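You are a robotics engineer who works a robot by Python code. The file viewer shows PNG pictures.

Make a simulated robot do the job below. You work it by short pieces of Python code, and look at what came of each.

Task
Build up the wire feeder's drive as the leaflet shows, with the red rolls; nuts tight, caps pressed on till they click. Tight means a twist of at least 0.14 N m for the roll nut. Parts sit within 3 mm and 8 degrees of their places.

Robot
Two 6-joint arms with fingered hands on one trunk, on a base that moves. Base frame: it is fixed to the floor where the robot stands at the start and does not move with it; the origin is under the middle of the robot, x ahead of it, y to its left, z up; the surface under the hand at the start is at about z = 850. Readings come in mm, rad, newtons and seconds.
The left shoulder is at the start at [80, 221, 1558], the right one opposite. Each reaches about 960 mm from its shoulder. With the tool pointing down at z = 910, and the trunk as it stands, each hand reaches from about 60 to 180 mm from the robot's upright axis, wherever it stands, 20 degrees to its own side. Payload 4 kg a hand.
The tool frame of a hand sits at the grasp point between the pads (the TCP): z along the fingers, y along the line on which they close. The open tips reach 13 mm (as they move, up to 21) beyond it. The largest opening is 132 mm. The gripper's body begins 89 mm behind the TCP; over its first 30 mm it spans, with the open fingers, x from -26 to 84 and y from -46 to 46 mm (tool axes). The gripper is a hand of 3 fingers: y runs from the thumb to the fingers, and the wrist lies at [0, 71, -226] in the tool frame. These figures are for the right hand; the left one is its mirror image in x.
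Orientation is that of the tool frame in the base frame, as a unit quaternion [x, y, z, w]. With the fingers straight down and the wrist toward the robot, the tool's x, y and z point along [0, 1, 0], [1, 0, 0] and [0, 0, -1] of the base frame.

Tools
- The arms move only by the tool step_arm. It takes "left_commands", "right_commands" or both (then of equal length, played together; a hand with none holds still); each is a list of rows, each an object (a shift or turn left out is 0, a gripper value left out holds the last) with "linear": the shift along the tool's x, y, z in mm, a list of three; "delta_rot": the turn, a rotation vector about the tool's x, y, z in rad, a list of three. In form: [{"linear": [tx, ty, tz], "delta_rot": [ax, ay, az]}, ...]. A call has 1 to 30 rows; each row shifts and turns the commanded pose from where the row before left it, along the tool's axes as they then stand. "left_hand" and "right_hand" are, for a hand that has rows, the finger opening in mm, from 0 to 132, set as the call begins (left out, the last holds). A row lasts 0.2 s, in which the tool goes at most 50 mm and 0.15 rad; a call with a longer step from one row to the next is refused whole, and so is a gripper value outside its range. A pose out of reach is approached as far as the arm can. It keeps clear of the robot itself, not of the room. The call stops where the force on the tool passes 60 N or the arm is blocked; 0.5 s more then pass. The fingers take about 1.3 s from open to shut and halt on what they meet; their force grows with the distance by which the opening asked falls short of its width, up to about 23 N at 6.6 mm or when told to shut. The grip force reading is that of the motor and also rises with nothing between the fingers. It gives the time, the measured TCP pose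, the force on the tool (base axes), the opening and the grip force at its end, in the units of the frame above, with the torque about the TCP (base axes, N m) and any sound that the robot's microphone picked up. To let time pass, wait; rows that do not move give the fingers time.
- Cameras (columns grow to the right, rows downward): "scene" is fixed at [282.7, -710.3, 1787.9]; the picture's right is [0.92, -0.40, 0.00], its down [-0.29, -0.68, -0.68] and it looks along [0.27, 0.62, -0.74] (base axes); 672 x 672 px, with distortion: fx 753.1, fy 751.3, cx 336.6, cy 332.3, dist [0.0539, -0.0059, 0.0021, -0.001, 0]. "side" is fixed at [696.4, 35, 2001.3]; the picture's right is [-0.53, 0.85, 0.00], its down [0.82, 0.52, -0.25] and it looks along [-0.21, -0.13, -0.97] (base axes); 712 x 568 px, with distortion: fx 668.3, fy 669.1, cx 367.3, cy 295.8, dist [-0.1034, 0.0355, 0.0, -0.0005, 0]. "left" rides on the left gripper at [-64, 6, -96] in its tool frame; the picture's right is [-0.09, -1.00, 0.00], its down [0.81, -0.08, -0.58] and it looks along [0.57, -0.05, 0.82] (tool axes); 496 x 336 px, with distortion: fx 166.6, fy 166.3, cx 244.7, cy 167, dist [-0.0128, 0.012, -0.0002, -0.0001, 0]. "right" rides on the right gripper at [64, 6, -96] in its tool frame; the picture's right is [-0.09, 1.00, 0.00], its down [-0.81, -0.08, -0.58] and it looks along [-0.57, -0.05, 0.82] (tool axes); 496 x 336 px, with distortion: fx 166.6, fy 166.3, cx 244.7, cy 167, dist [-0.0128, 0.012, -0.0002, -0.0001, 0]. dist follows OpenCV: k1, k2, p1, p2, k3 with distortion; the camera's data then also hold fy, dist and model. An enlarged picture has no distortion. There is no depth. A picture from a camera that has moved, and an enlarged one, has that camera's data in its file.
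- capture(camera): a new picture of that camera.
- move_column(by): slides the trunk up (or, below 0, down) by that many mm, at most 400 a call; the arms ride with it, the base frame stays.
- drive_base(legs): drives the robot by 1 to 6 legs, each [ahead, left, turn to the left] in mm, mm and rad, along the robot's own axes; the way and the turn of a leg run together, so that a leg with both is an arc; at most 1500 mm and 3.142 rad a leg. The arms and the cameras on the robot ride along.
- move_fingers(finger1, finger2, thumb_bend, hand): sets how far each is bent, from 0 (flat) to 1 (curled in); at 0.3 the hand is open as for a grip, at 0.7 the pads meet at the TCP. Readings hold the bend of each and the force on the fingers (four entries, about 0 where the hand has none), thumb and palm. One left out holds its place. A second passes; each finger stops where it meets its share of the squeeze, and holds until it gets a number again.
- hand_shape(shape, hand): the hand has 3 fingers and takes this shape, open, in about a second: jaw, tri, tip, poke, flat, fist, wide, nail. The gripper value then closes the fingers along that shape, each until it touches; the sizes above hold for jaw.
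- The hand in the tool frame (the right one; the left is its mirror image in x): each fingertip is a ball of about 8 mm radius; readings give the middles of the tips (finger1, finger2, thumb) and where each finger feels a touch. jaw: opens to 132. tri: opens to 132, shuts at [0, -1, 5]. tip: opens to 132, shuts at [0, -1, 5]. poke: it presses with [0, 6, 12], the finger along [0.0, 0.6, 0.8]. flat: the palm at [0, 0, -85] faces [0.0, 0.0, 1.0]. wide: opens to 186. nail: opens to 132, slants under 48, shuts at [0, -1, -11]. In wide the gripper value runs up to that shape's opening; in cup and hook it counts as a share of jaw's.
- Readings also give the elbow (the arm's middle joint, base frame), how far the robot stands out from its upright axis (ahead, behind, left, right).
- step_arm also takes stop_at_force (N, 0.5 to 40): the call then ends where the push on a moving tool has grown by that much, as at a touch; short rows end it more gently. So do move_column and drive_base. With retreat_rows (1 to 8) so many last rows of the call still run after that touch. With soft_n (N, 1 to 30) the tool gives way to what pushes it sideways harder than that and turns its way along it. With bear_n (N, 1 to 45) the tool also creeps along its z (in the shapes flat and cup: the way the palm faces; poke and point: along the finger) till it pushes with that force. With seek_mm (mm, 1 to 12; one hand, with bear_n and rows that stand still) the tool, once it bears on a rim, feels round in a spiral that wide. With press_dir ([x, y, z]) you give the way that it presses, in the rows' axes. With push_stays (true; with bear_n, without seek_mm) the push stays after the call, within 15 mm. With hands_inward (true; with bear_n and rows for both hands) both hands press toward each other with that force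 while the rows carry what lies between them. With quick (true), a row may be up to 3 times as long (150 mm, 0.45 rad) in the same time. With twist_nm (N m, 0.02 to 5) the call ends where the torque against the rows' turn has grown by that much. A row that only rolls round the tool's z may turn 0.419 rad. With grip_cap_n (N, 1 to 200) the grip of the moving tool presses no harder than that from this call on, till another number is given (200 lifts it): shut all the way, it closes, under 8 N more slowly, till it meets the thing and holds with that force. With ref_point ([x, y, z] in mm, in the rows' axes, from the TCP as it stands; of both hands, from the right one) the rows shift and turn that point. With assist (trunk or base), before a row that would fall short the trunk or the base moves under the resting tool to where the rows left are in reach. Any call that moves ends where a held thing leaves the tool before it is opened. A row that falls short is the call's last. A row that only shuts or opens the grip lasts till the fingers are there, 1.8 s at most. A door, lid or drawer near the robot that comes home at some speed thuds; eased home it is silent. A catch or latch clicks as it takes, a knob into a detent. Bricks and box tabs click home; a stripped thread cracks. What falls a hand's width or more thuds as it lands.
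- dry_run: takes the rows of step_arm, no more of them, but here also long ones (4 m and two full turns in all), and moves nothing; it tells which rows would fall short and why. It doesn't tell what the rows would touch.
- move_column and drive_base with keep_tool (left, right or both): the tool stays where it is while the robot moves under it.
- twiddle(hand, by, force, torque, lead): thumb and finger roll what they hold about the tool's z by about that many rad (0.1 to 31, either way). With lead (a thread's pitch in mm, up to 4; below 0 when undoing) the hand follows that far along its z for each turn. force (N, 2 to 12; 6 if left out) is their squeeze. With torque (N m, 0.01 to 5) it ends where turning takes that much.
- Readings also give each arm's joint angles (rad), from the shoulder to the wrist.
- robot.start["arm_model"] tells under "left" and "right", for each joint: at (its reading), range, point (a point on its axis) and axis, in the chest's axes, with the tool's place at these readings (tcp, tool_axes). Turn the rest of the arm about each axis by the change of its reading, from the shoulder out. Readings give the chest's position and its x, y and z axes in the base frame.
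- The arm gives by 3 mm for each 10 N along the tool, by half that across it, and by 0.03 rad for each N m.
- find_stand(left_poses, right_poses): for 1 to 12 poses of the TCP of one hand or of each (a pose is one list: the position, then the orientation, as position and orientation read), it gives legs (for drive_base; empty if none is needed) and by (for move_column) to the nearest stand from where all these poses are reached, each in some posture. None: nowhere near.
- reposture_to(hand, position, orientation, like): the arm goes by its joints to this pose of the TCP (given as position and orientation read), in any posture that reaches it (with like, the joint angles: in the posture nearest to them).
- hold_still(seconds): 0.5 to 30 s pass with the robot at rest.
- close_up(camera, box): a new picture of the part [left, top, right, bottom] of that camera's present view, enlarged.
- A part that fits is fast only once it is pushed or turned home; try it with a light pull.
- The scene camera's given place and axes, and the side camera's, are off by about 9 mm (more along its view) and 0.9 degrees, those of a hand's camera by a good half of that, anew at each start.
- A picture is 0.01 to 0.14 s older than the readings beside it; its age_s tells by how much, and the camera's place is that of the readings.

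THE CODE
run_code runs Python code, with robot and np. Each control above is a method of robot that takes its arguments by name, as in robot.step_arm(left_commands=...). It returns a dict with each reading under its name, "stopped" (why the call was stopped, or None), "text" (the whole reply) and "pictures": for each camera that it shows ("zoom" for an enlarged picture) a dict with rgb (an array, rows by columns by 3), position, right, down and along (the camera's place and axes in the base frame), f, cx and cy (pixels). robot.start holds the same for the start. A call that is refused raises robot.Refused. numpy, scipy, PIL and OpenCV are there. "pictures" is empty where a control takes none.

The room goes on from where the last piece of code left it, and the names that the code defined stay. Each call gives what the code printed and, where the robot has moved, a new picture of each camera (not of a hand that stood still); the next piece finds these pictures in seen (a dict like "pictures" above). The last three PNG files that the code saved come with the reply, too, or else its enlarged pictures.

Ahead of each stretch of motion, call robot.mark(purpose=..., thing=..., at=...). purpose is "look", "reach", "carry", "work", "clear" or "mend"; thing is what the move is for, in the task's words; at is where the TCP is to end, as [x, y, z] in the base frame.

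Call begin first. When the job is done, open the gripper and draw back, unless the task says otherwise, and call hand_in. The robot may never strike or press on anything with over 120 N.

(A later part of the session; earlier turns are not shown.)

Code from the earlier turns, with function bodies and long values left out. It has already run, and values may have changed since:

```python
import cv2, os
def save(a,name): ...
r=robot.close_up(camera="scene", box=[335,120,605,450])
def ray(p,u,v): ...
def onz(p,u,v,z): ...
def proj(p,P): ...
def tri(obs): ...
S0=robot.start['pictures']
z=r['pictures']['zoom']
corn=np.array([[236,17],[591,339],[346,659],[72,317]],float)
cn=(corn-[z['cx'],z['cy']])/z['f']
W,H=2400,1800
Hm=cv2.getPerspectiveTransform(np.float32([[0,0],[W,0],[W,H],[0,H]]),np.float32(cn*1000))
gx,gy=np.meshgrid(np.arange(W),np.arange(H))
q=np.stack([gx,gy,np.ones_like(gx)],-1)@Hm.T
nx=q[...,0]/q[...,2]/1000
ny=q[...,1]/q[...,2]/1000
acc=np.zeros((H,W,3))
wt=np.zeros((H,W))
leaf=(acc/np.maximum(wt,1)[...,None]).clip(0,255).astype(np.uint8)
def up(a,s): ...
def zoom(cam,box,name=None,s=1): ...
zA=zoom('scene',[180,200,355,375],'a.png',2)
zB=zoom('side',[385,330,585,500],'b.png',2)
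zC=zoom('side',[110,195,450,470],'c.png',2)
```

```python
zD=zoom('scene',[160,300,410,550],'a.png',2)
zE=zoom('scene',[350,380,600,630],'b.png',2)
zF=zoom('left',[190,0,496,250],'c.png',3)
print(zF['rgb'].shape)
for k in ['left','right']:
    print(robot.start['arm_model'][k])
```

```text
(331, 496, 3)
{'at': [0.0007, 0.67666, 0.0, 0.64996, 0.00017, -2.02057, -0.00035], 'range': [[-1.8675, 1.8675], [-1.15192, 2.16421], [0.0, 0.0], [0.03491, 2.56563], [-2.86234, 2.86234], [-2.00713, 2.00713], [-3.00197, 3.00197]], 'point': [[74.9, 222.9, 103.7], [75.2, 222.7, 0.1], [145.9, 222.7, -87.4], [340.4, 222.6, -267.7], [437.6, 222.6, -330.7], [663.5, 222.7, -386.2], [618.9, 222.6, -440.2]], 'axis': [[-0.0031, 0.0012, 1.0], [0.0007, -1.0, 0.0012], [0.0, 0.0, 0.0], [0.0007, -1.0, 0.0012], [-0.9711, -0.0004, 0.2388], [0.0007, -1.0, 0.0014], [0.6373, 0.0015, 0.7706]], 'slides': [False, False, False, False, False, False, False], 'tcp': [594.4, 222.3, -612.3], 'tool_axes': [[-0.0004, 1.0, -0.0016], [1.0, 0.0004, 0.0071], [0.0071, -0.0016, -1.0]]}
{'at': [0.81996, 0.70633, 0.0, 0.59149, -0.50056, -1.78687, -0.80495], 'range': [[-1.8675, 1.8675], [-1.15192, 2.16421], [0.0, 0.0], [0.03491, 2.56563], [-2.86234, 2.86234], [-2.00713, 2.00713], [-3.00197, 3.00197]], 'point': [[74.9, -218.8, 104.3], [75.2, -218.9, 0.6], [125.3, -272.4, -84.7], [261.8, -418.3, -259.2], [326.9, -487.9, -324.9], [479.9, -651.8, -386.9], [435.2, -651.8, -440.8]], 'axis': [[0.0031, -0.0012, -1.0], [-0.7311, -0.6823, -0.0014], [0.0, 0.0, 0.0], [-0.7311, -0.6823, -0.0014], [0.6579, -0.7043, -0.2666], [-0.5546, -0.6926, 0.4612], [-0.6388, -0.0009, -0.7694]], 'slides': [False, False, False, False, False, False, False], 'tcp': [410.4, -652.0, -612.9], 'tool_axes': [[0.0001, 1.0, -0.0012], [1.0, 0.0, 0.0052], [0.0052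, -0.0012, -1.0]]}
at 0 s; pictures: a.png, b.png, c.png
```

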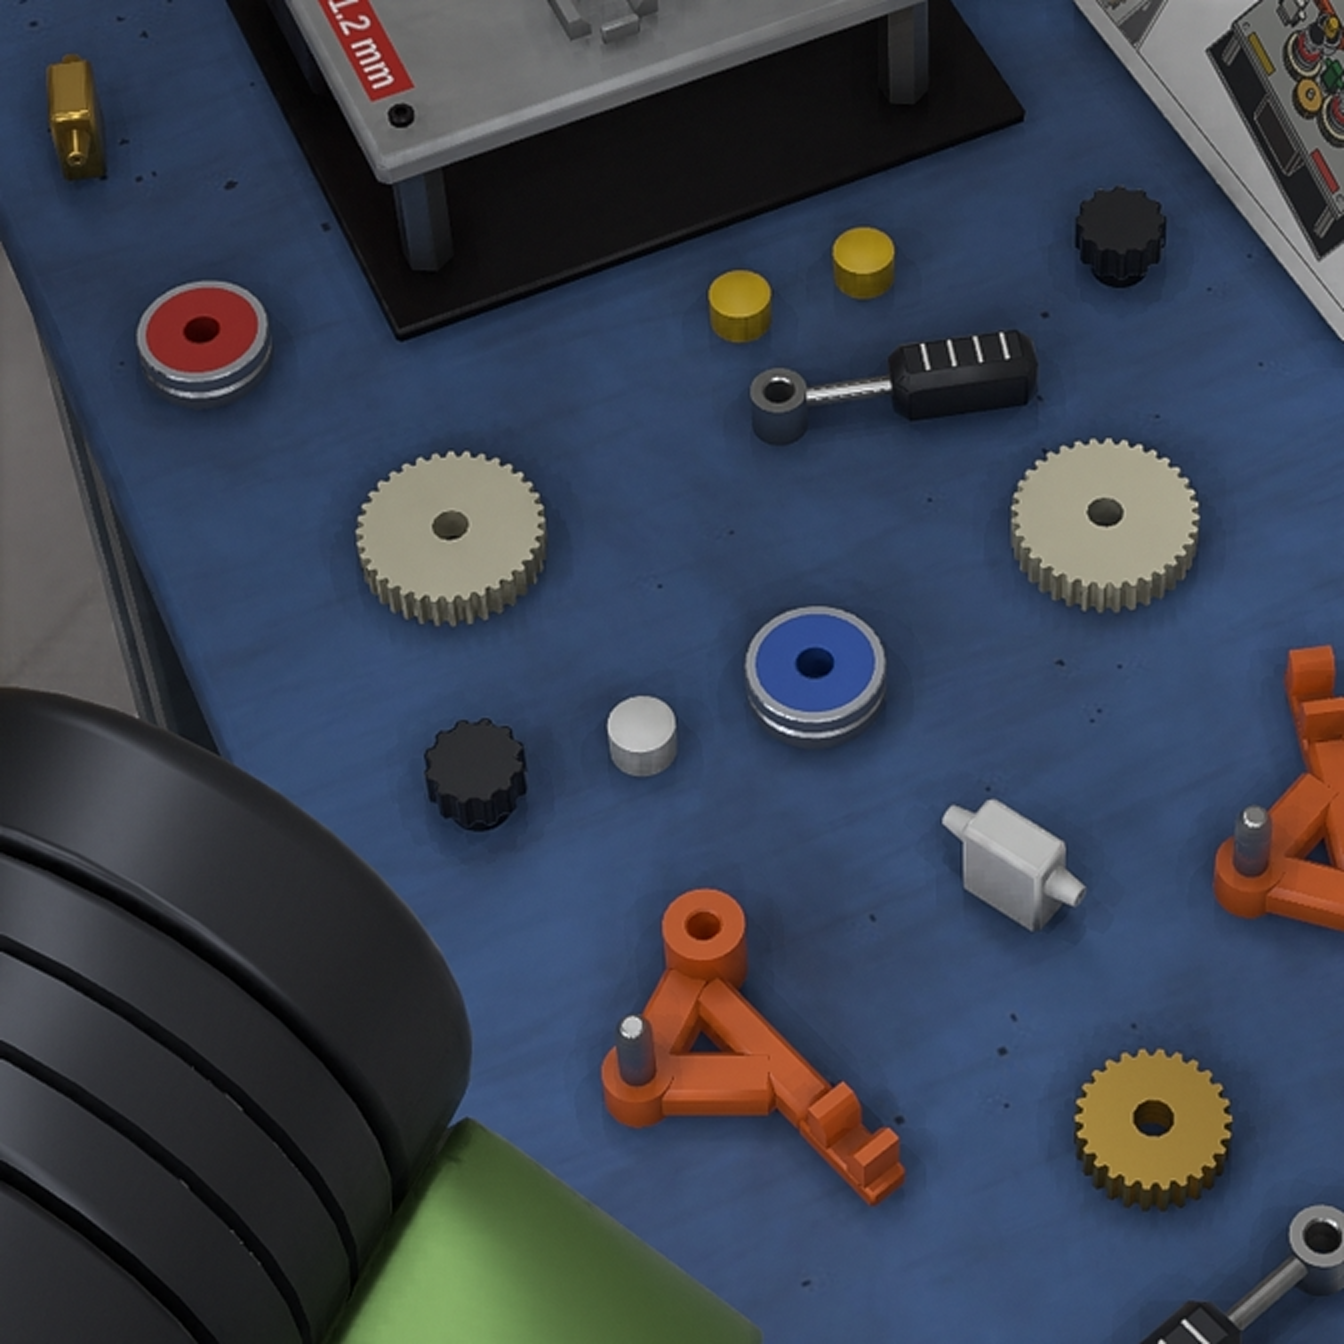

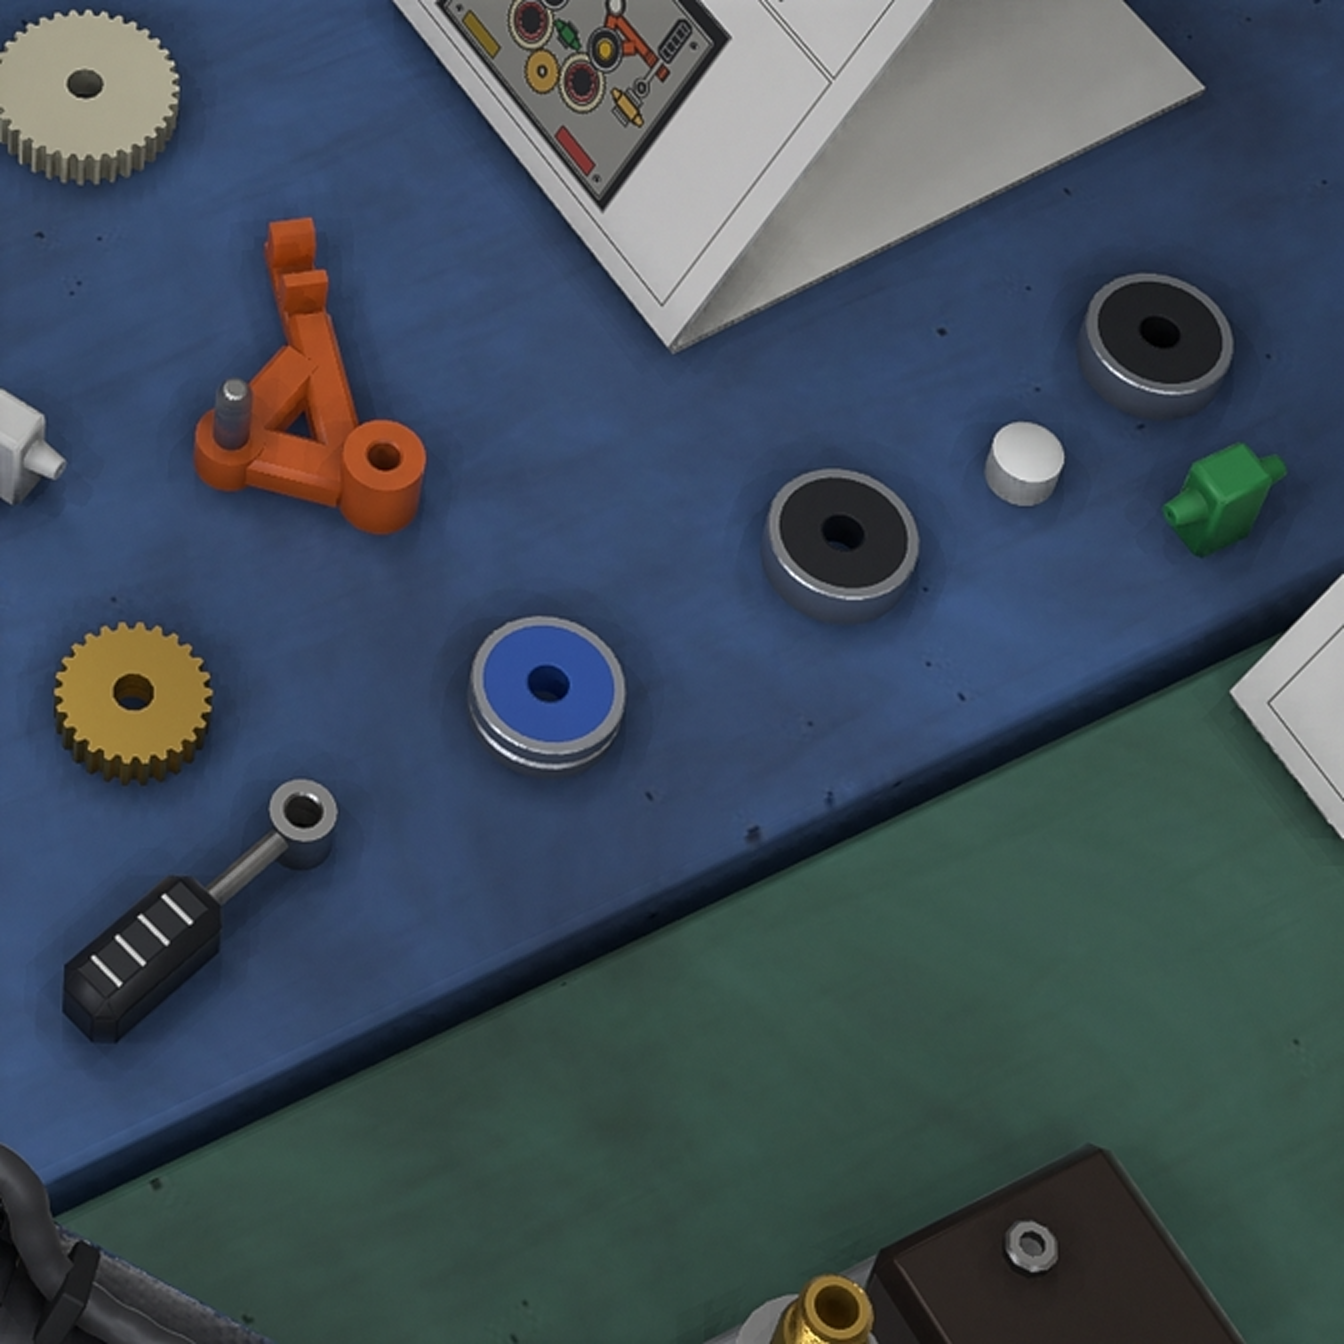

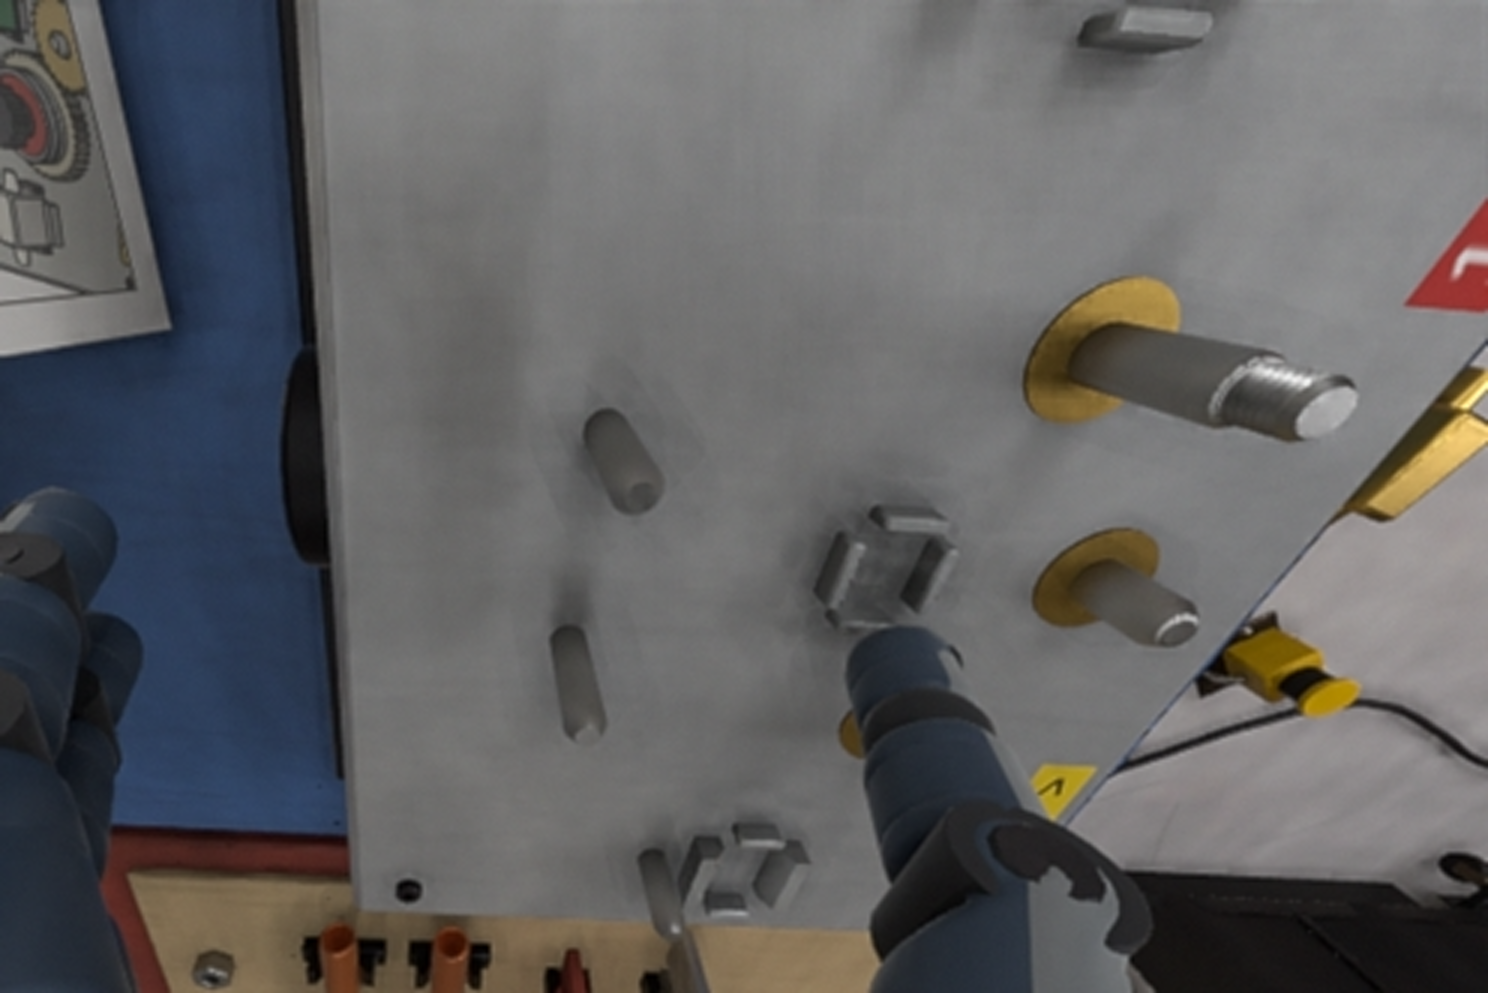

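```python
from scipy.spatial.transform import Rotation as Rot
from scipy.optimize import least_squares
np.set_printoptions(precision=2,suppress=True,linewidth=160)
def camR(p):
    M=np.stack([p['right'],p['down'],p['along']],1).astype(float)
    U,_,Vt=np.linalg.svd(M);return U@Vt
OBS=[]  # (cam, pic meta, name, u, v, sigma px)
def meta(p): return {k:v for k,v in p.items() if k!='rgb'}
def add(cam,p,s,d,sig=0.8):
    for n,(u,v) in d.items(): OBS.append((cam,meta(p),n,u/s,v/s,sig))
add('scene',zA,2,dict(sFR=(422,927),sBR=(1125,690),sBL=(738,112),sFL=(90,305),shR=(516,531),shL=(389,312),shP=(353,504),pvL=(745,277),pvR=(820,394),tpR=(804,661),tpL=(495,163),wR=(532,649),wL=(405,428),wP=(363,569),rl_fl=(300,759),rl_bl=(361,741),rl_br=(440,891),rl_fr=(379,911),yl_fl=(82,343),yl_bl=(139,328),yl_br=(208,460),yl_fr=(150,476),red1=(138,1236),yc1=(903,1185),yc2=(1080,1122),eye1=(958,1322)))
add('side',zB,2,dict(sFR=(583,183),sBR=(263,770),shR=(766,497),shP=(948,496),tpR=(475,555),wR=(738,511),wP=(931,506),rl_fr=(629,184),rl_fl=(809,285),rl_bl=(785,335),rl_br=(604,234),yc1=(191,372),yc2=(110,513),eye1=(58,268)))
add('left',zF,3,dict(shR=(1328,411),shP=(1178,628),pvR=(640,495),pvL=(585,735),sBL=(408,890),rl_bl=(1405,305),yl_br=(1041,765),yl_fr=(1098,765)),0.7)
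add('side',zC,2,dict(red2=(709,103),eye2=(512,382),pin=(640,398),blue2=(425,537),blk1=(308,736),blk2=(178,999),wc2=(226,864),aA_piv=(938,340),aA_pin=(919,238),aB_piv=(579,607),aB_pin=(672,571),nut1=(1133,354),wc1=(1071,452),blue1=(1003,550),g1=(1279,508),g2=(909,770),eye1=(1160,722),yc1=(1243,788),yc2=(1192,876),nut2=(1038,994),white=(803,484),green=(93,897)))
add('scene',zD,2,dict(red1=(201,329),g1=(450,525),g2=(1105,512),blue1=(815,662),eye1=(778,389),yc1=(740,293),yc2=(863,249),nut2=(1121,220),nut1=(474,758),wc1=(641,724),aA_piv=(703,925),aA_pin=(631,1025),aB_pin=(1254,816),pin=(1153,1118),eye2=(1322,1235),white=(1014,832),brass=(71,87)))
add('scene',zE,2,dict(g2=(84,84),aB_pin=(233,388),aB_piv=(384,456),pin=(133,691),eye2=(303,809),blue2=(548,683),blk1=(842,532),blk2=(1159,331),wc2=(1027,450),green=(1228,471)))
add('side',zB,2,dict(brass=(1022,124)))
CAMS=['scene','side','left','right']
corr={c:np.zeros(6) for c in CAMS}
def fix(cam,p,c=None):
    c=corr[cam] if c is None else c
    R=camR(p); q=dict(p)
    q['position']=np.array(p['position'])+R@c[:3]
    R2=R@Rot.from_rotvec(c[3:]/1000).as_matrix()
    q['right'],q['down'],q['along']=R2.T
    return q
PT={}
SAMEZ=[['sFR','sBR','sBL','sFL'],['wR','wL','wP'],['rl_fl','rl_bl','rl_br','rl_fr','yl_fl','yl_bl','yl_br','yl_fr'],['shR','shL'],['pvL','pvR'],['tpL','tpR'],['red1','red2','blue1','blue2'],['g1','g2'],['blk1','blk2'],['yc1','yc2','wc1','wc2'],['nut1','nut2'],['aA_piv','aB_piv'],['aA_pin','aB_pin'],['eye1','eye2'],['white','brass']]
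KNOWN=[] # (name, xyz, sigma xyz)
def ba(verbose=True):
    names=sorted({o[2] for o in OBS})
    x0=[corr[c] for c in CAMS]
    for n in names:
        if n not in PT:
            ob=[(fix(o[0],o[1]),o[3],o[4]) for o in OBS if o[2]==n]
            cams={tuple(np.round(o[0]['position'])) for o in ob}
            PT[n]=tri(ob)[0] if len(cams)>1 else onz(*ob[0],850)
        x0.append(PT[n])
    x0=np.concatenate(x0); ix={n:24+3*i for i,n in enumerate(names)}
    Rs=[camR(o[1]) for o in OBS]; Ps=np.array([o[1]['position'] for o in OBS],float); Rs=np.array(Rs)
    ci=np.array([CAMS.index(o[0]) for o in OBS]); pi=np.array([ix[o[2]] for o in OBS])
    f=np.array([o[1]['f'] for o in OBS]); cc=np.array([[o[1]['cx'],o[1]['cy']] for o in OBS]); uv=np.array([[o[3],o[4]] for o in OBS]); sg=np.array([o[5] for o in OBS])
    def rp(x):
        C=x[:24].reshape(4,6); dR=Rot.from_rotvec(C[:,3:]/1000).as_matrix()
        P=np.stack([x[pi],x[pi+1],x[pi+2]],1)
        d=np.einsum('nji,nj->ni',Rs,P-Ps)-C[ci,:3]
        d=np.einsum('nji,nj->ni',dR[ci],d)
        return cc+f[:,None]*d[:,:2]/d[:,2:]-uv
    def res(x):
        out=[(rp(x)/sg[:,None]).ravel()]
        out.append(x[:24]/np.array([5,5,8,10,10,10]*2+[3,3,4,6,6,6]*2))
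        for g in SAMEZ:
            zs=np.array([x[ix[n]+2] for n in g if n in ix])
            if len(zs)>1: out.append((zs-zs.mean())/0.2)
        for n,P,s in KNOWN:
            out.append((x[ix[n]:ix[n]+3]-P)/np.array(s))
        out.append((x[24:]-x0[24:])/1000)
        return np.concatenate(out)
    s=least_squares(res,x0,loss='soft_l1',f_scale=1.5)
    x=s.x
    for i,c in enumerate(CAMS): corr[c]=x[6*i:6*i+6]
    for n in names: PT[n]=x[ix[n]:ix[n]+3].copy()
    e=rp(x)
    if verbose:
        print('rms',np.sqrt((e**2).mean()))
        for c in CAMS: print(c,corr[c])
        for o,ee in zip(OBS,e):
            if np.linalg.norm(ee)>2.5*o[5]: print('  big',o[0],o[2],ee)
    return e
ba()
for n in PT: print(n,PT[n])
```

```text
rms 0.24471553416095973
scene [ -1.34  -1.97 -16.69  -7.37   0.78   3.6 ]
side [ 1.27  1.71 18.37  0.71 15.57 -0.51]
left [-0.62 -0.28 -0.44 -8.54 -0.39 -5.46]
right [-0. -0. -0. -0.  0.  0.]
aA_pin [ 416.46 -196.96  888.63]
aA_piv [ 446.61 -168.61  874.63]
aB_pin [ 589.91 -204.65  888.65]
aB_piv [ 621.61 -231.73  874.65]
blk1 [ 723.59 -297.05  867.75]
blk2 [ 836.62 -278.4   867.81]
blue1 [507.54 -97.76 867.46]
blue2 [ 630.8  -304.64  867.46]
brass [374.95 185.34 884.06]
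eye1 [534.53  -4.23 869.45]
eye2 [ 556.72 -311.62  869.45]
g1 [430.14  -9.33 865.2 ]
g2 [605.   -81.36 865.21]
green [ 820.65 -327.64  879.46]
nut1 [408.44 -95.13 875.32]
nut2 [653.59  11.08 875.28]
pin [ 533.23 -263.08  865.42]
pvL [581.05 229.89 953.55]
pvR [582.17 186.36 953.57]
red1 [385.48  88.73 867.46]
red2 [ 407.91 -311.78  867.46]
rl_bl [462.65 155.21 923.22]
rl_br [464.34 106.06 923.13]
rl_fl [449.08 154.73 923.21]
rl_fr [450.65 105.36 923.2 ]
sBL [610.74 317.93 925.41]
sBR [618.08 100.77 925.41]
sFL [449.53 312.95 925.41]
sFR [456.94  95.47 925.41]
shL [502.9  244.73 958.69]
shP [479.83 204.86 942.68]
shR [505.43 166.24 958.69]
tpL [544.96 298.4  946.54]
tpR [551.19 116.43 946.54]
wL [503.1  245.75 923.38]
wP [479.93 205.45 923.38]
wR [505.66 166.56 923.37]
wc1 [456.04 -96.35 865.67]
wc2 [ 783.4  -294.73  865.69]
white [ 530.84 -180.85  884.05]
yc1 [538.94  38.22 865.68]
yc2 [580.22  39.27 865.71]
yl_bl [458.   303.25 923.18]
yl_br [459.44 254.33 923.11]
yl_fl [444.53 303.51 923.18]
yl_fr [445.7  253.61 923.2 ]
at 0 s; pictures: none, as the robot has not moved
```

```python
ST=robot.start
def pose(h,st=None):
    st=st or ST
    return np.array(st[h+'_position'],float),Rot.from_quat(st[h+'_orientation']).as_matrix()
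def tips(h,st=None):
    st=st or ST
    P,R=pose(h,st);return P+np.array(st[h+'_fingertips'])@R.T
def draw(cam,p,pts,s=2,rad=None,name=None,col=(0,255,0)):
    im=np.ascontiguousarray(up(p['rgb'],s)); q=fix(cam,p)
    items=pts.items() if isinstance(pts,dict) else enumerate(pts)
    for n,P in items:
        dep=(np.array(P)-q['position'])@q['along']
        if dep<=1: continue
        u,v=proj(q,P)*s
        if abs(u)>1e4 or abs(v)>1e4: continue
        cv2.drawMarker(im,(int(round(u)),int(round(v))),col,cv2.MARKER_CROSS,9,1)
        if rad: cv2.circle(im,(int(round(u)),int(round(v))),int(rad*q['f']*s/dep),col,1)
        if isinstance(n,str): cv2.putText(im,n,(int(u)+6,int(v)-6),0,0.5,col,1)
    if name: save(im,name)
    return im
z1=zoom('scene',[230,160,342,272]); draw('scene',z1,tips('left'),2,8,'a.png')
z2=zoom('side',[50,55,168,165]); draw('side',z2,tips('right'),2,8,'b.png')
print(tips('left'),tips('right'))
z3=zoom('left',[60,80,440,336]); draw('left',z3,tips('left'),3,8,'c.png')
```

```text
[[673.71 206.51 938.09]
 [674.11 230.71 938.02]
 [525.01 218.61 938.99]] [[ 491.69 -642.31  935.68]
 [ 490.99 -667.21  936.01]
 [ 341.99 -653.91  935.91]]
at 0 s; pictures: a.png, b.png, c.png
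```

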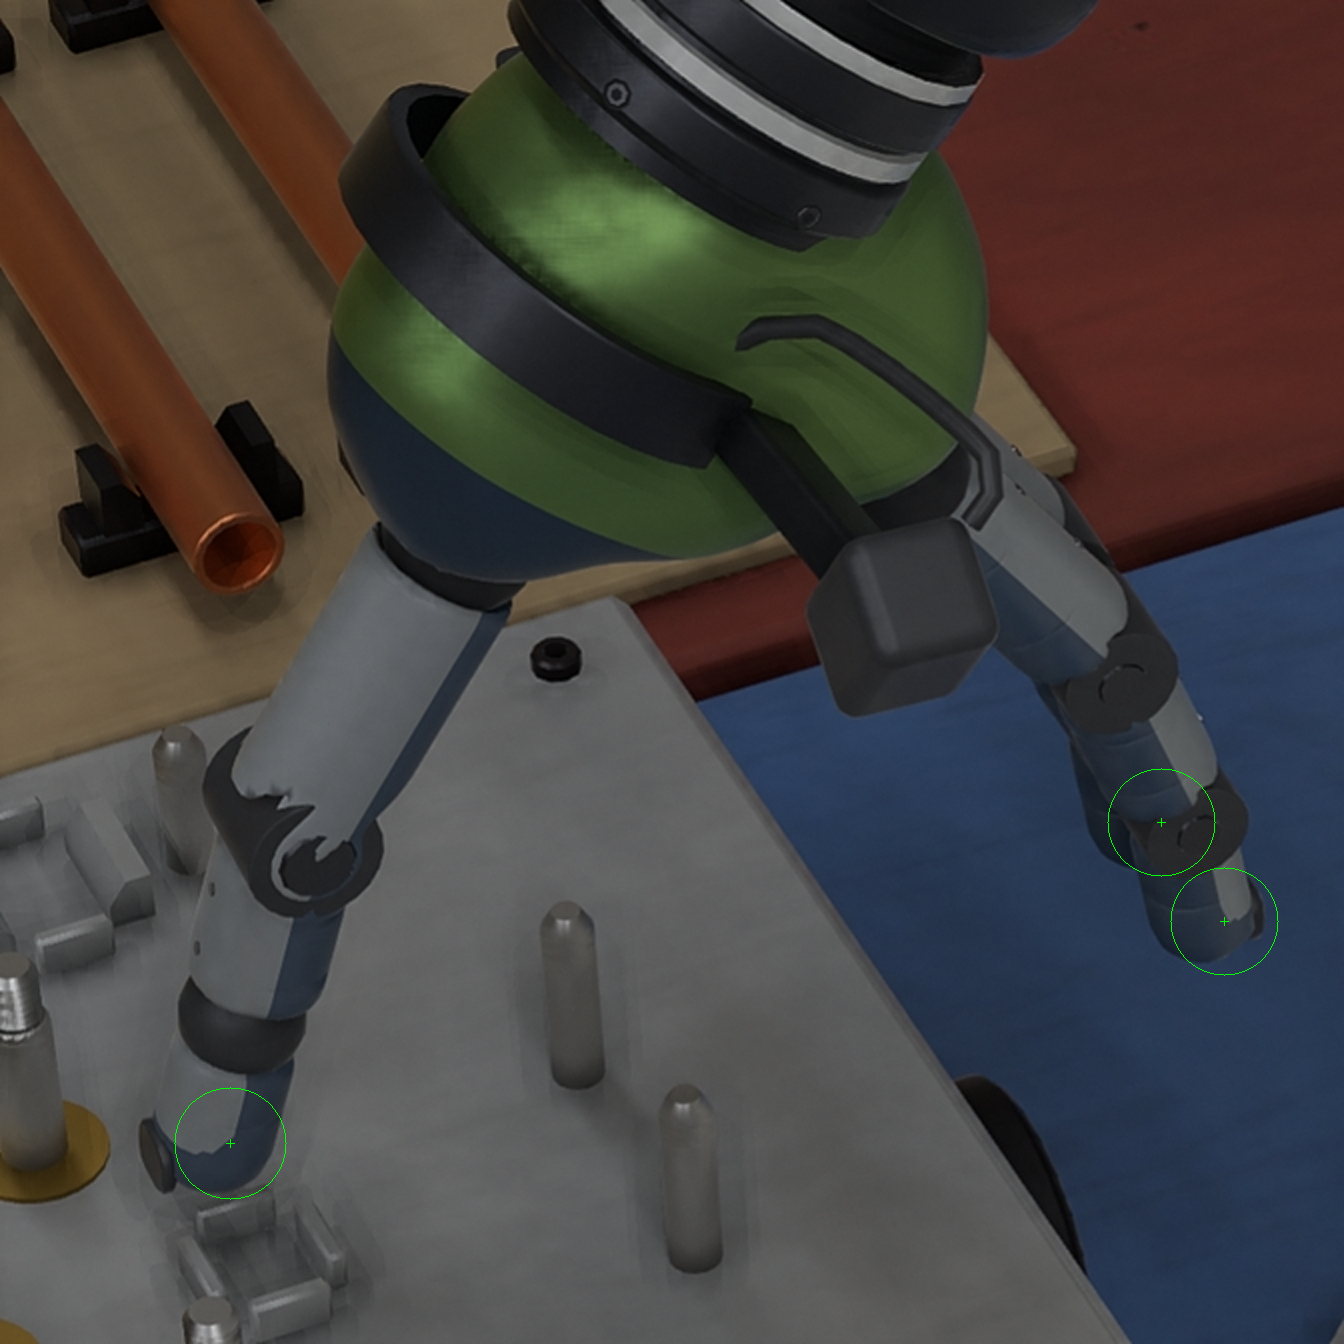

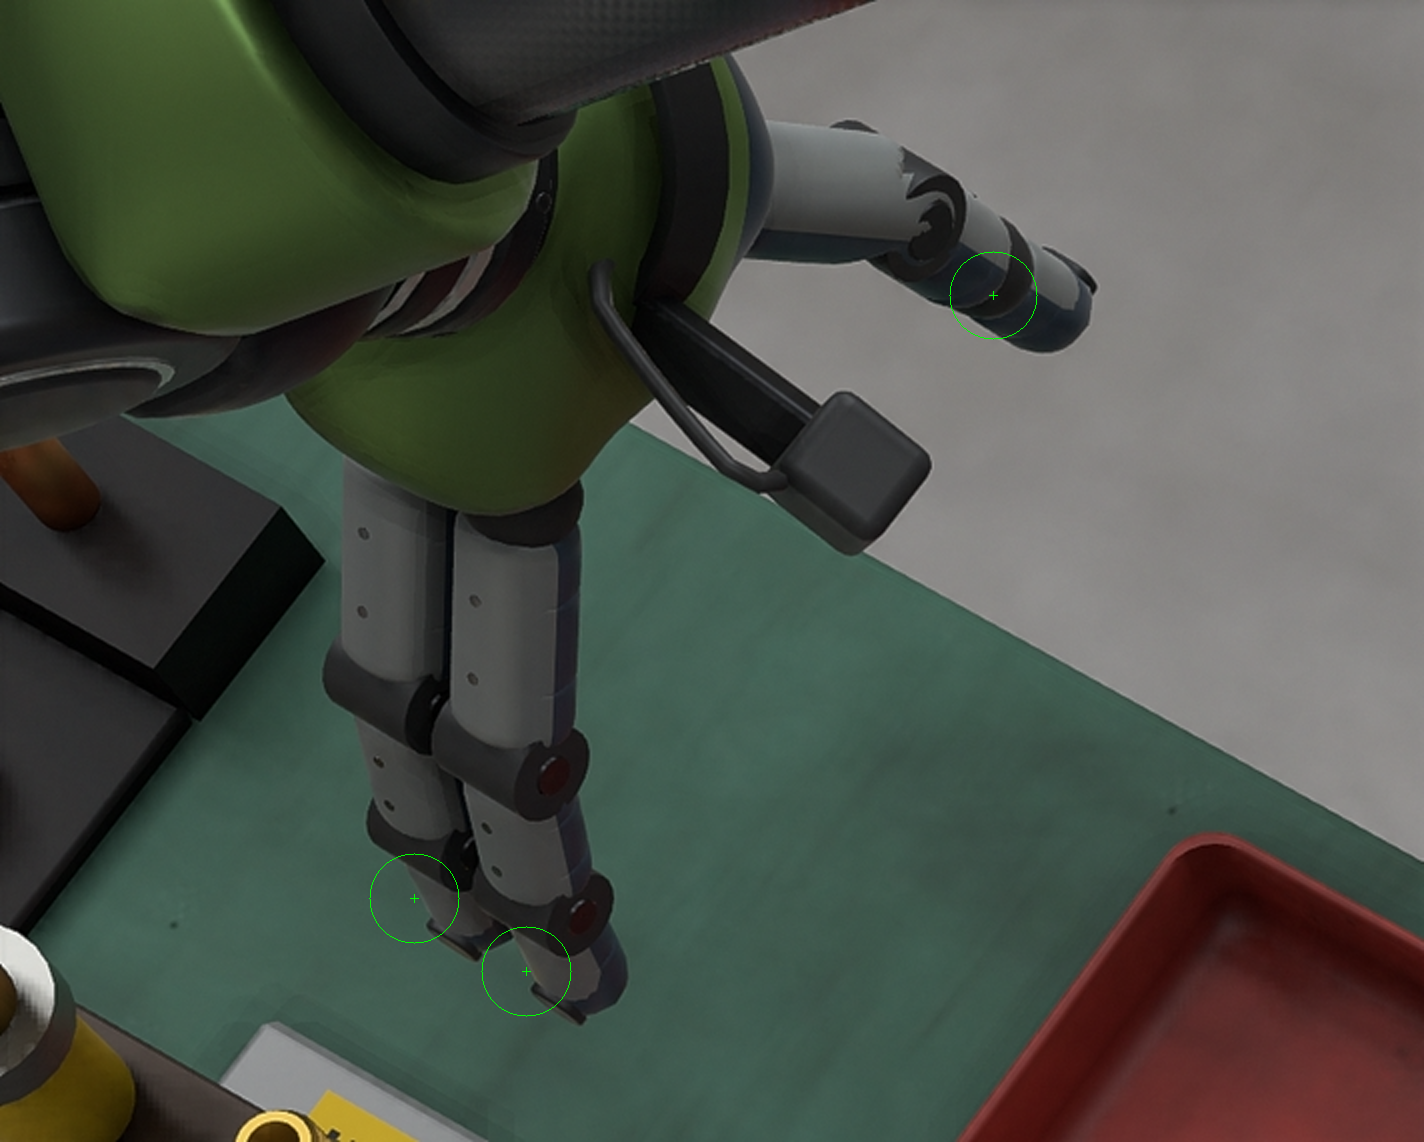

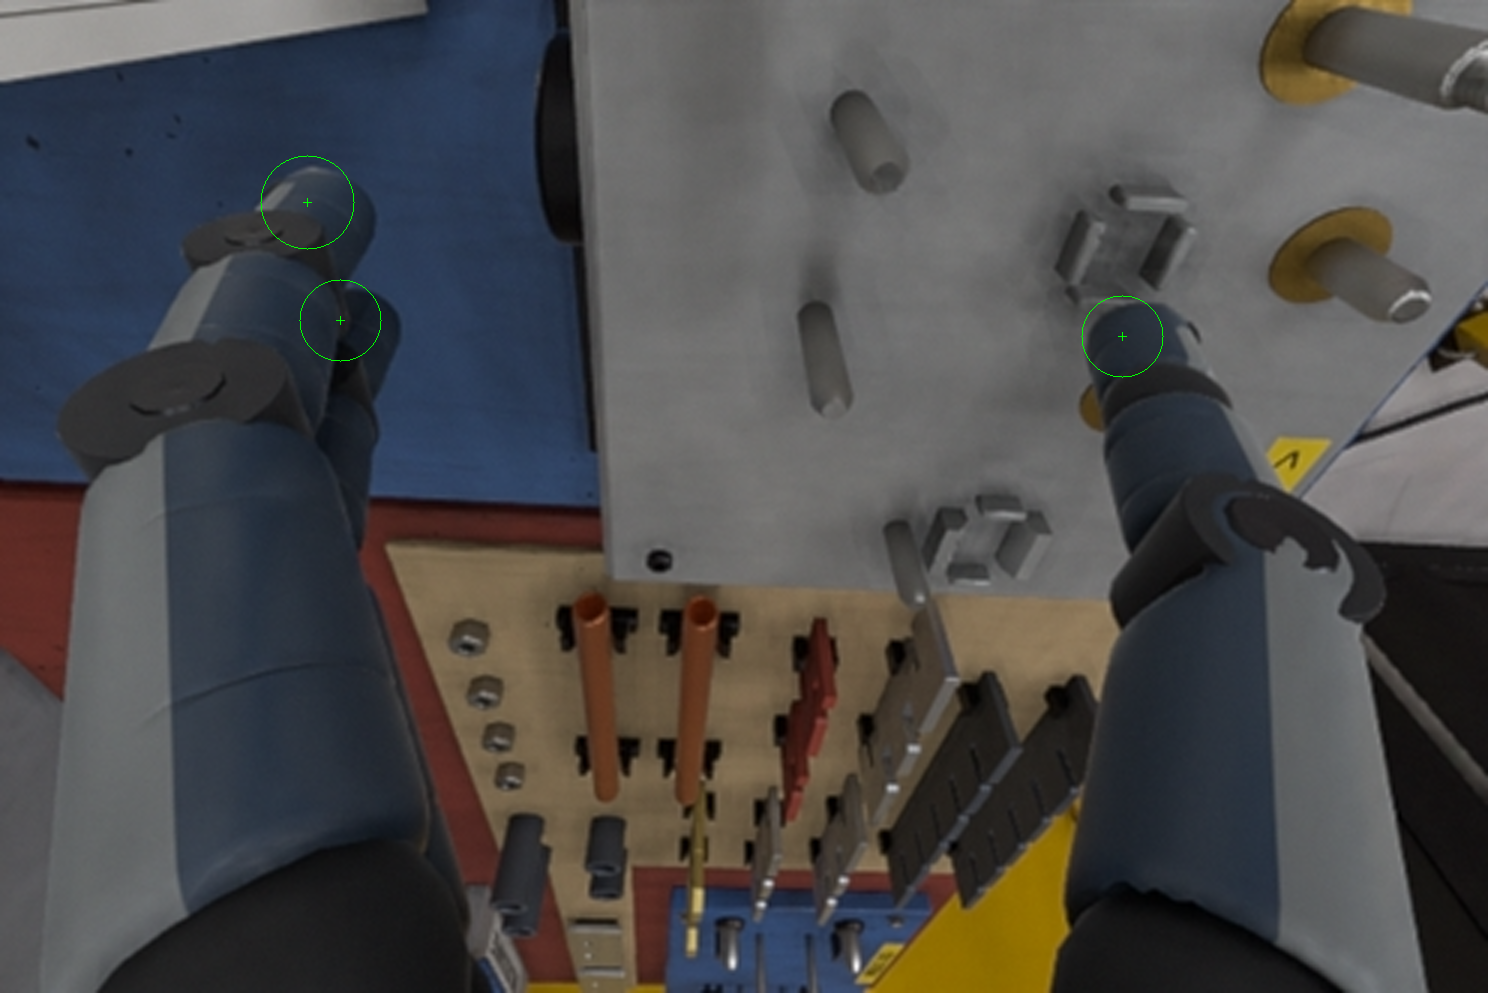

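```python
add('scene',z1,2,dict(Lth0=(216,1135),Lf10=(1203,908)),3)
add('side',z2,2,dict(Rth0=(1046,308),Rf10=(585,970)),3)
add('left',z3,3,dict(Lf10=(322,218),Lf20=(357,330),Lth0=(1133,343)),2)
tl=tips('left');tr=tips('right')
for n,P in [('Lf10',tl[0]),('Lf20',tl[1]),('Lth0',tl[2]),('Rf10',tr[0]),('Rth0',tr[2])]:
    KNOWN.append((n,P,[.7,.7,.7])); PT[n]=P.copy()
ba()
for n in ['shL','shR','wP','green','red2','g1','blk2']: print(n,PT[n])
AM=robot.start['arm_model']
JI=[0,1,3,4,5,6]
def fk(h,q):
    m=AM[h];R=np.eye(3);t=np.zeros(3);pts=[]
    for i in range(7):
        a=np.array(m['axis'][i]);p=np.array(m['point'][i])
        pts.append(R@p+t)
        if i==2: continue
        Ri=Rot.from_rotvec(a/np.linalg.norm(a)*(q[i]-m['at'][i])).as_matrix()
        t=t+R@(p-Ri@p);R=R@Ri
    return R@np.array(m['tcp'])+t, R@np.array(m['tool_axes']).T, pts
def ik(h,P,R,q0,chest):
    m=AM[h];Pc=np.array(P)-chest
    def res(x):
        q=np.zeros(7);q[JI]=x
        p,r,_=fk(h,q)
        return np.r_[p-Pc,300*Rot.from_matrix(r@R.T).as_rotvec()]
    s=least_squares(res,np.array(q0)[JI],method='lm')
    q=np.zeros(7);q[JI]=s.x
    rg=np.array(m['range'])[JI]
    marg=np.minimum(s.x-rg[:,0],rg[:,1]-s.x)
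    return q,np.linalg.norm(s.fun),marg.min(),JI[marg.argmin()]
def Rd(yaw):
    # tool down; yaw (deg) = direction of tool y (thumb->fingers) from base +x
    a=np.radians(yaw);y=np.array([np.cos(a),np.sin(a),0]);z=np.array([0,0,-1.]);return np.stack([np.cross(y,z),y,z],1)
print(Rd(0))
chest0=np.array([4.8,-2,1558.4])
def sweep(h,P,chest,yaws=range(-180,181,30)):
    out={}
    for sgn in (1,-1):
        q=np.array(AM[h]['at'])
        for y in range(0,181*sgn,15*sgn):
            q,e,m,j=ik(h,P,Rd(y),q,chest)
            out[y]=(e,m,j,q)
    return ' '.join(('  X  ' if out[y][0]>1 else '%5.2f'%out[y][1])+'/%d'%out[y][2] for y in yaws)
print('yaw',list(range(-180,181,30)))
for dz in (0,-100,-200):
  print('dz',dz)
  for h,n,P in [('left','plate',[530,205,950]),('right','plate',[530,205,950]),('left','brass',[375,185,875]),('left','white',[530,-180,875]),('right','white',[530,-180,875]),('right','green',[820,-327,875]),('right','red2',[408,-311,865])]:
    print(h,n,sweep(h,P,chest0+[0,0,dz]))
```

```text
rms 0.33390473538451565
scene [  3.7   -0.19 -27.35  -7.67  -0.13   0.65]
side [-0.45  2.85 10.36  1.67 12.71 -3.53]
left [-2.9  -2.21 -1.01 -8.12 -0.81 -7.65]
right [ 0.  0.  0. -0.  0.  0.]
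shL [504.35 243.55 957.2 ]
shR [507.16 164.47 957.2 ]
wP [481.34 203.91 921.5 ]
green [ 827.04 -332.86  877.42]
red2 [ 410.37 -318.36  865.24]
g1 [431.79 -13.   862.9 ]
blk2 [ 843.   -283.11  865.66]
[[-0.  1.  0.]
 [ 1.  0.  0.]
 [ 0.  0. -1.]]
yaw [-180, -150, -120, -90, -60, -30, 0, 30, 60, 90, 120, 150, 180]
dz 0
left plate -0.09/6  0.60/6  0.60/5  0.28/5  0.02/5 -0.16/5 -0.22/5 -0.14/5  0.05/5  0.32/5  0.64/5  0.52/6 -0.19/6
right plate -5.43/4 -5.00/4 -0.56/3 -0.42/3 -0.01/3   X  /3   X  /3   X  /3   X  /3   X  /3   X  /3 -0.09/3 -0.44/3
left brass  0.10/6  0.81/1  0.65/5  0.32/5  0.06/5 -0.09/5 -0.13/5 -0.03/5  0.17/5  0.46/5  0.82/5  0.59/6 -0.38/6
left white  0.39/3   X  /3   X  /3   X  /3   X  /3   X  /3   X  /3   X  /3   X  /3  0.18/3  0.51/6 -0.57/6 -1.44/6
right white -0.30/6  0.56/6  0.86/5  0.54/5  0.28/5  0.13/5  0.07/5  0.09/5  0.22/5  0.44/5  0.74/5  0.80/6  0.02/6
right green   X  /3   X  /3   X  /3   X  /3   X  /3   X  /3   X  /3   X  /3   X  /3   X  /3   X  /3   X  /3   X  /6
right red2  0.36/6  0.94/5  0.59/5  0.28/5  0.06/5 -0.06/5 -0.06/5  0.06/5  0.29/5  0.59/5  0.95/1  0.34/6 -0.64/6
dz -100
left plate -0.10/6  0.48/6  0.37/5  0.07/5 -0.22/5 -0.43/5 -0.51/5 -0.41/5 -0.18/5  0.11/5  0.41/5  0.41/6 -0.18/6
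right plate -3.01/5 -3.18/5 -3.17/5 -2.98/5 -2.73/5 -2.51/5   X  /5   X  /5   X  /5   X  /5 -2.53/5 -2.75/5 -3.01/5
left brass  0.05/6  0.50/3  0.43/5  0.09/5 -0.19/5 -0.38/5 -0.42/5 -0.30/5 -0.07/5  0.24/5  0.53/3  0.46/6 -0.33/6
left white  0.82/6  0.65/5  0.40/3   X  /3   X  /3   X  /3   X  /3   X  /3  0.60/5  0.86/5  0.31/6 -0.44/6 -1.10/6
right white -0.26/6  0.42/6  0.62/5  0.30/5  0.02/5 -0.19/5 -0.29/5 -0.24/5 -0.07/5  0.20/5  0.51/5  0.63/6 -0.01/6
right green   X  /3   X  /3   X  /3   X  /3   X  /3   X  /3   X  /3   X  /3   X  /3   X  /3   X  /3   X  /3   X  /6
right red2  0.25/6  0.64/3  0.36/5  0.04/5 -0.21/5 -0.36/5 -0.36/5 -0.21/5  0.05/5  0.37/5  0.64/3  0.24/6 -0.53/6
dz -200
left plate -0.11/6  0.36/6  0.15/5 -0.12/5 -0.41/5 -0.66/5 -0.77/5 -0.63/5 -0.37/5 -0.09/5  0.18/5  0.30/6 -0.17/6
right plate -0.89/6 -0.38/6  0.16/6  0.49/5  0.26/5  0.01/5 -0.18/5 -0.25/5 -0.25/5 -0.17/5  0.03/5  0.28/5  0.51/5
left brass  0.01/6  0.24/3  0.19/5 -0.13/5 -0.42/5 -0.65/5 -0.71/5 -0.56/5 -0.30/5  0.01/5  0.28/3  0.22/3 -0.29/6
left white -0.95/3 -0.79/3 -0.56/3 -0.30/3 -0.01/3 -0.06/5 -0.05/5  0.10/5  0.35/5  0.61/5  0.23/6 -0.38/6 -0.94/6
right white -0.24/6  0.32/6  0.38/5  0.09/5 -0.20/5 -0.44/5 -0.57/5 -0.51/5 -0.29/5 -0.01/5  0.28/5  0.50/6 -0.04/6
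right green   X  /6   X  /3   X  /3   X  /3   X  /3   X  /3   X  /5   X  /3   X  /3   X  /3   X  /3   X  /3   X  /6
right red2  0.18/6  0.38/3  0.14/5 -0.18/5 -0.45/5 -0.64/5 -0.64/5 -0.45/5 -0.17/5  0.15/5  0.38/3  0.16/6 -0.46/6
at 0 s; pictures: none, as the robot has not moved
```

```python
z1=zoom('scene',[0,200,400,672],'a.png',2)
z2=zoom('side',[200,0,712,420],'b.png',2)
sc=fix('scene',S0['scene']);sd=fix('side',S0['side'])
print('leaf BR',onz(sc,474,444,851),'BL',onz(sc,341,275,851))
print('leaf TR',tri([(sc,595,288),(sd,122,474)]))
print('table corner',onz(sd,265,187,851),onz(sd,540,335,851),onz(sc,131,268,851),onz(sd,68,492,851))
print(robot.find_stand(right_poses=[list(P)+list(Rot.from_matrix(Rd(y)).as_quat()) for P,y in [([843,-283,860],140),([827,-333,870],90),([530,290,940],180),([410,-318,860],90)]]))
```

```text
leaf BR [ 722.96 -226.1   851.  ] BL [688.34 192.34 851.  ]
leaf TR (array([ 869.19, -216.07, 1114.1 ]), [0.3505391991340038, 0.3505391991339383])
table corner [ 366.95 -377.24  851.  ] [339.29 185.64 851.  ] [339.99 364.45 851.  ] [ 994.79 -350.7   851.  ]
{'stopped': None, 'text': 'legs: [[150.0, 0.0, 0.0], [0.0, 0.0, 0.524]]\nby: -200.0', 'legs': [[150.0, 0.0, 0.0], [0.0, 0.0, 0.524]], 'by': -200.0, 'pictures': {}}
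at 0 s; pictures: scene, side, a.png, b.png
```

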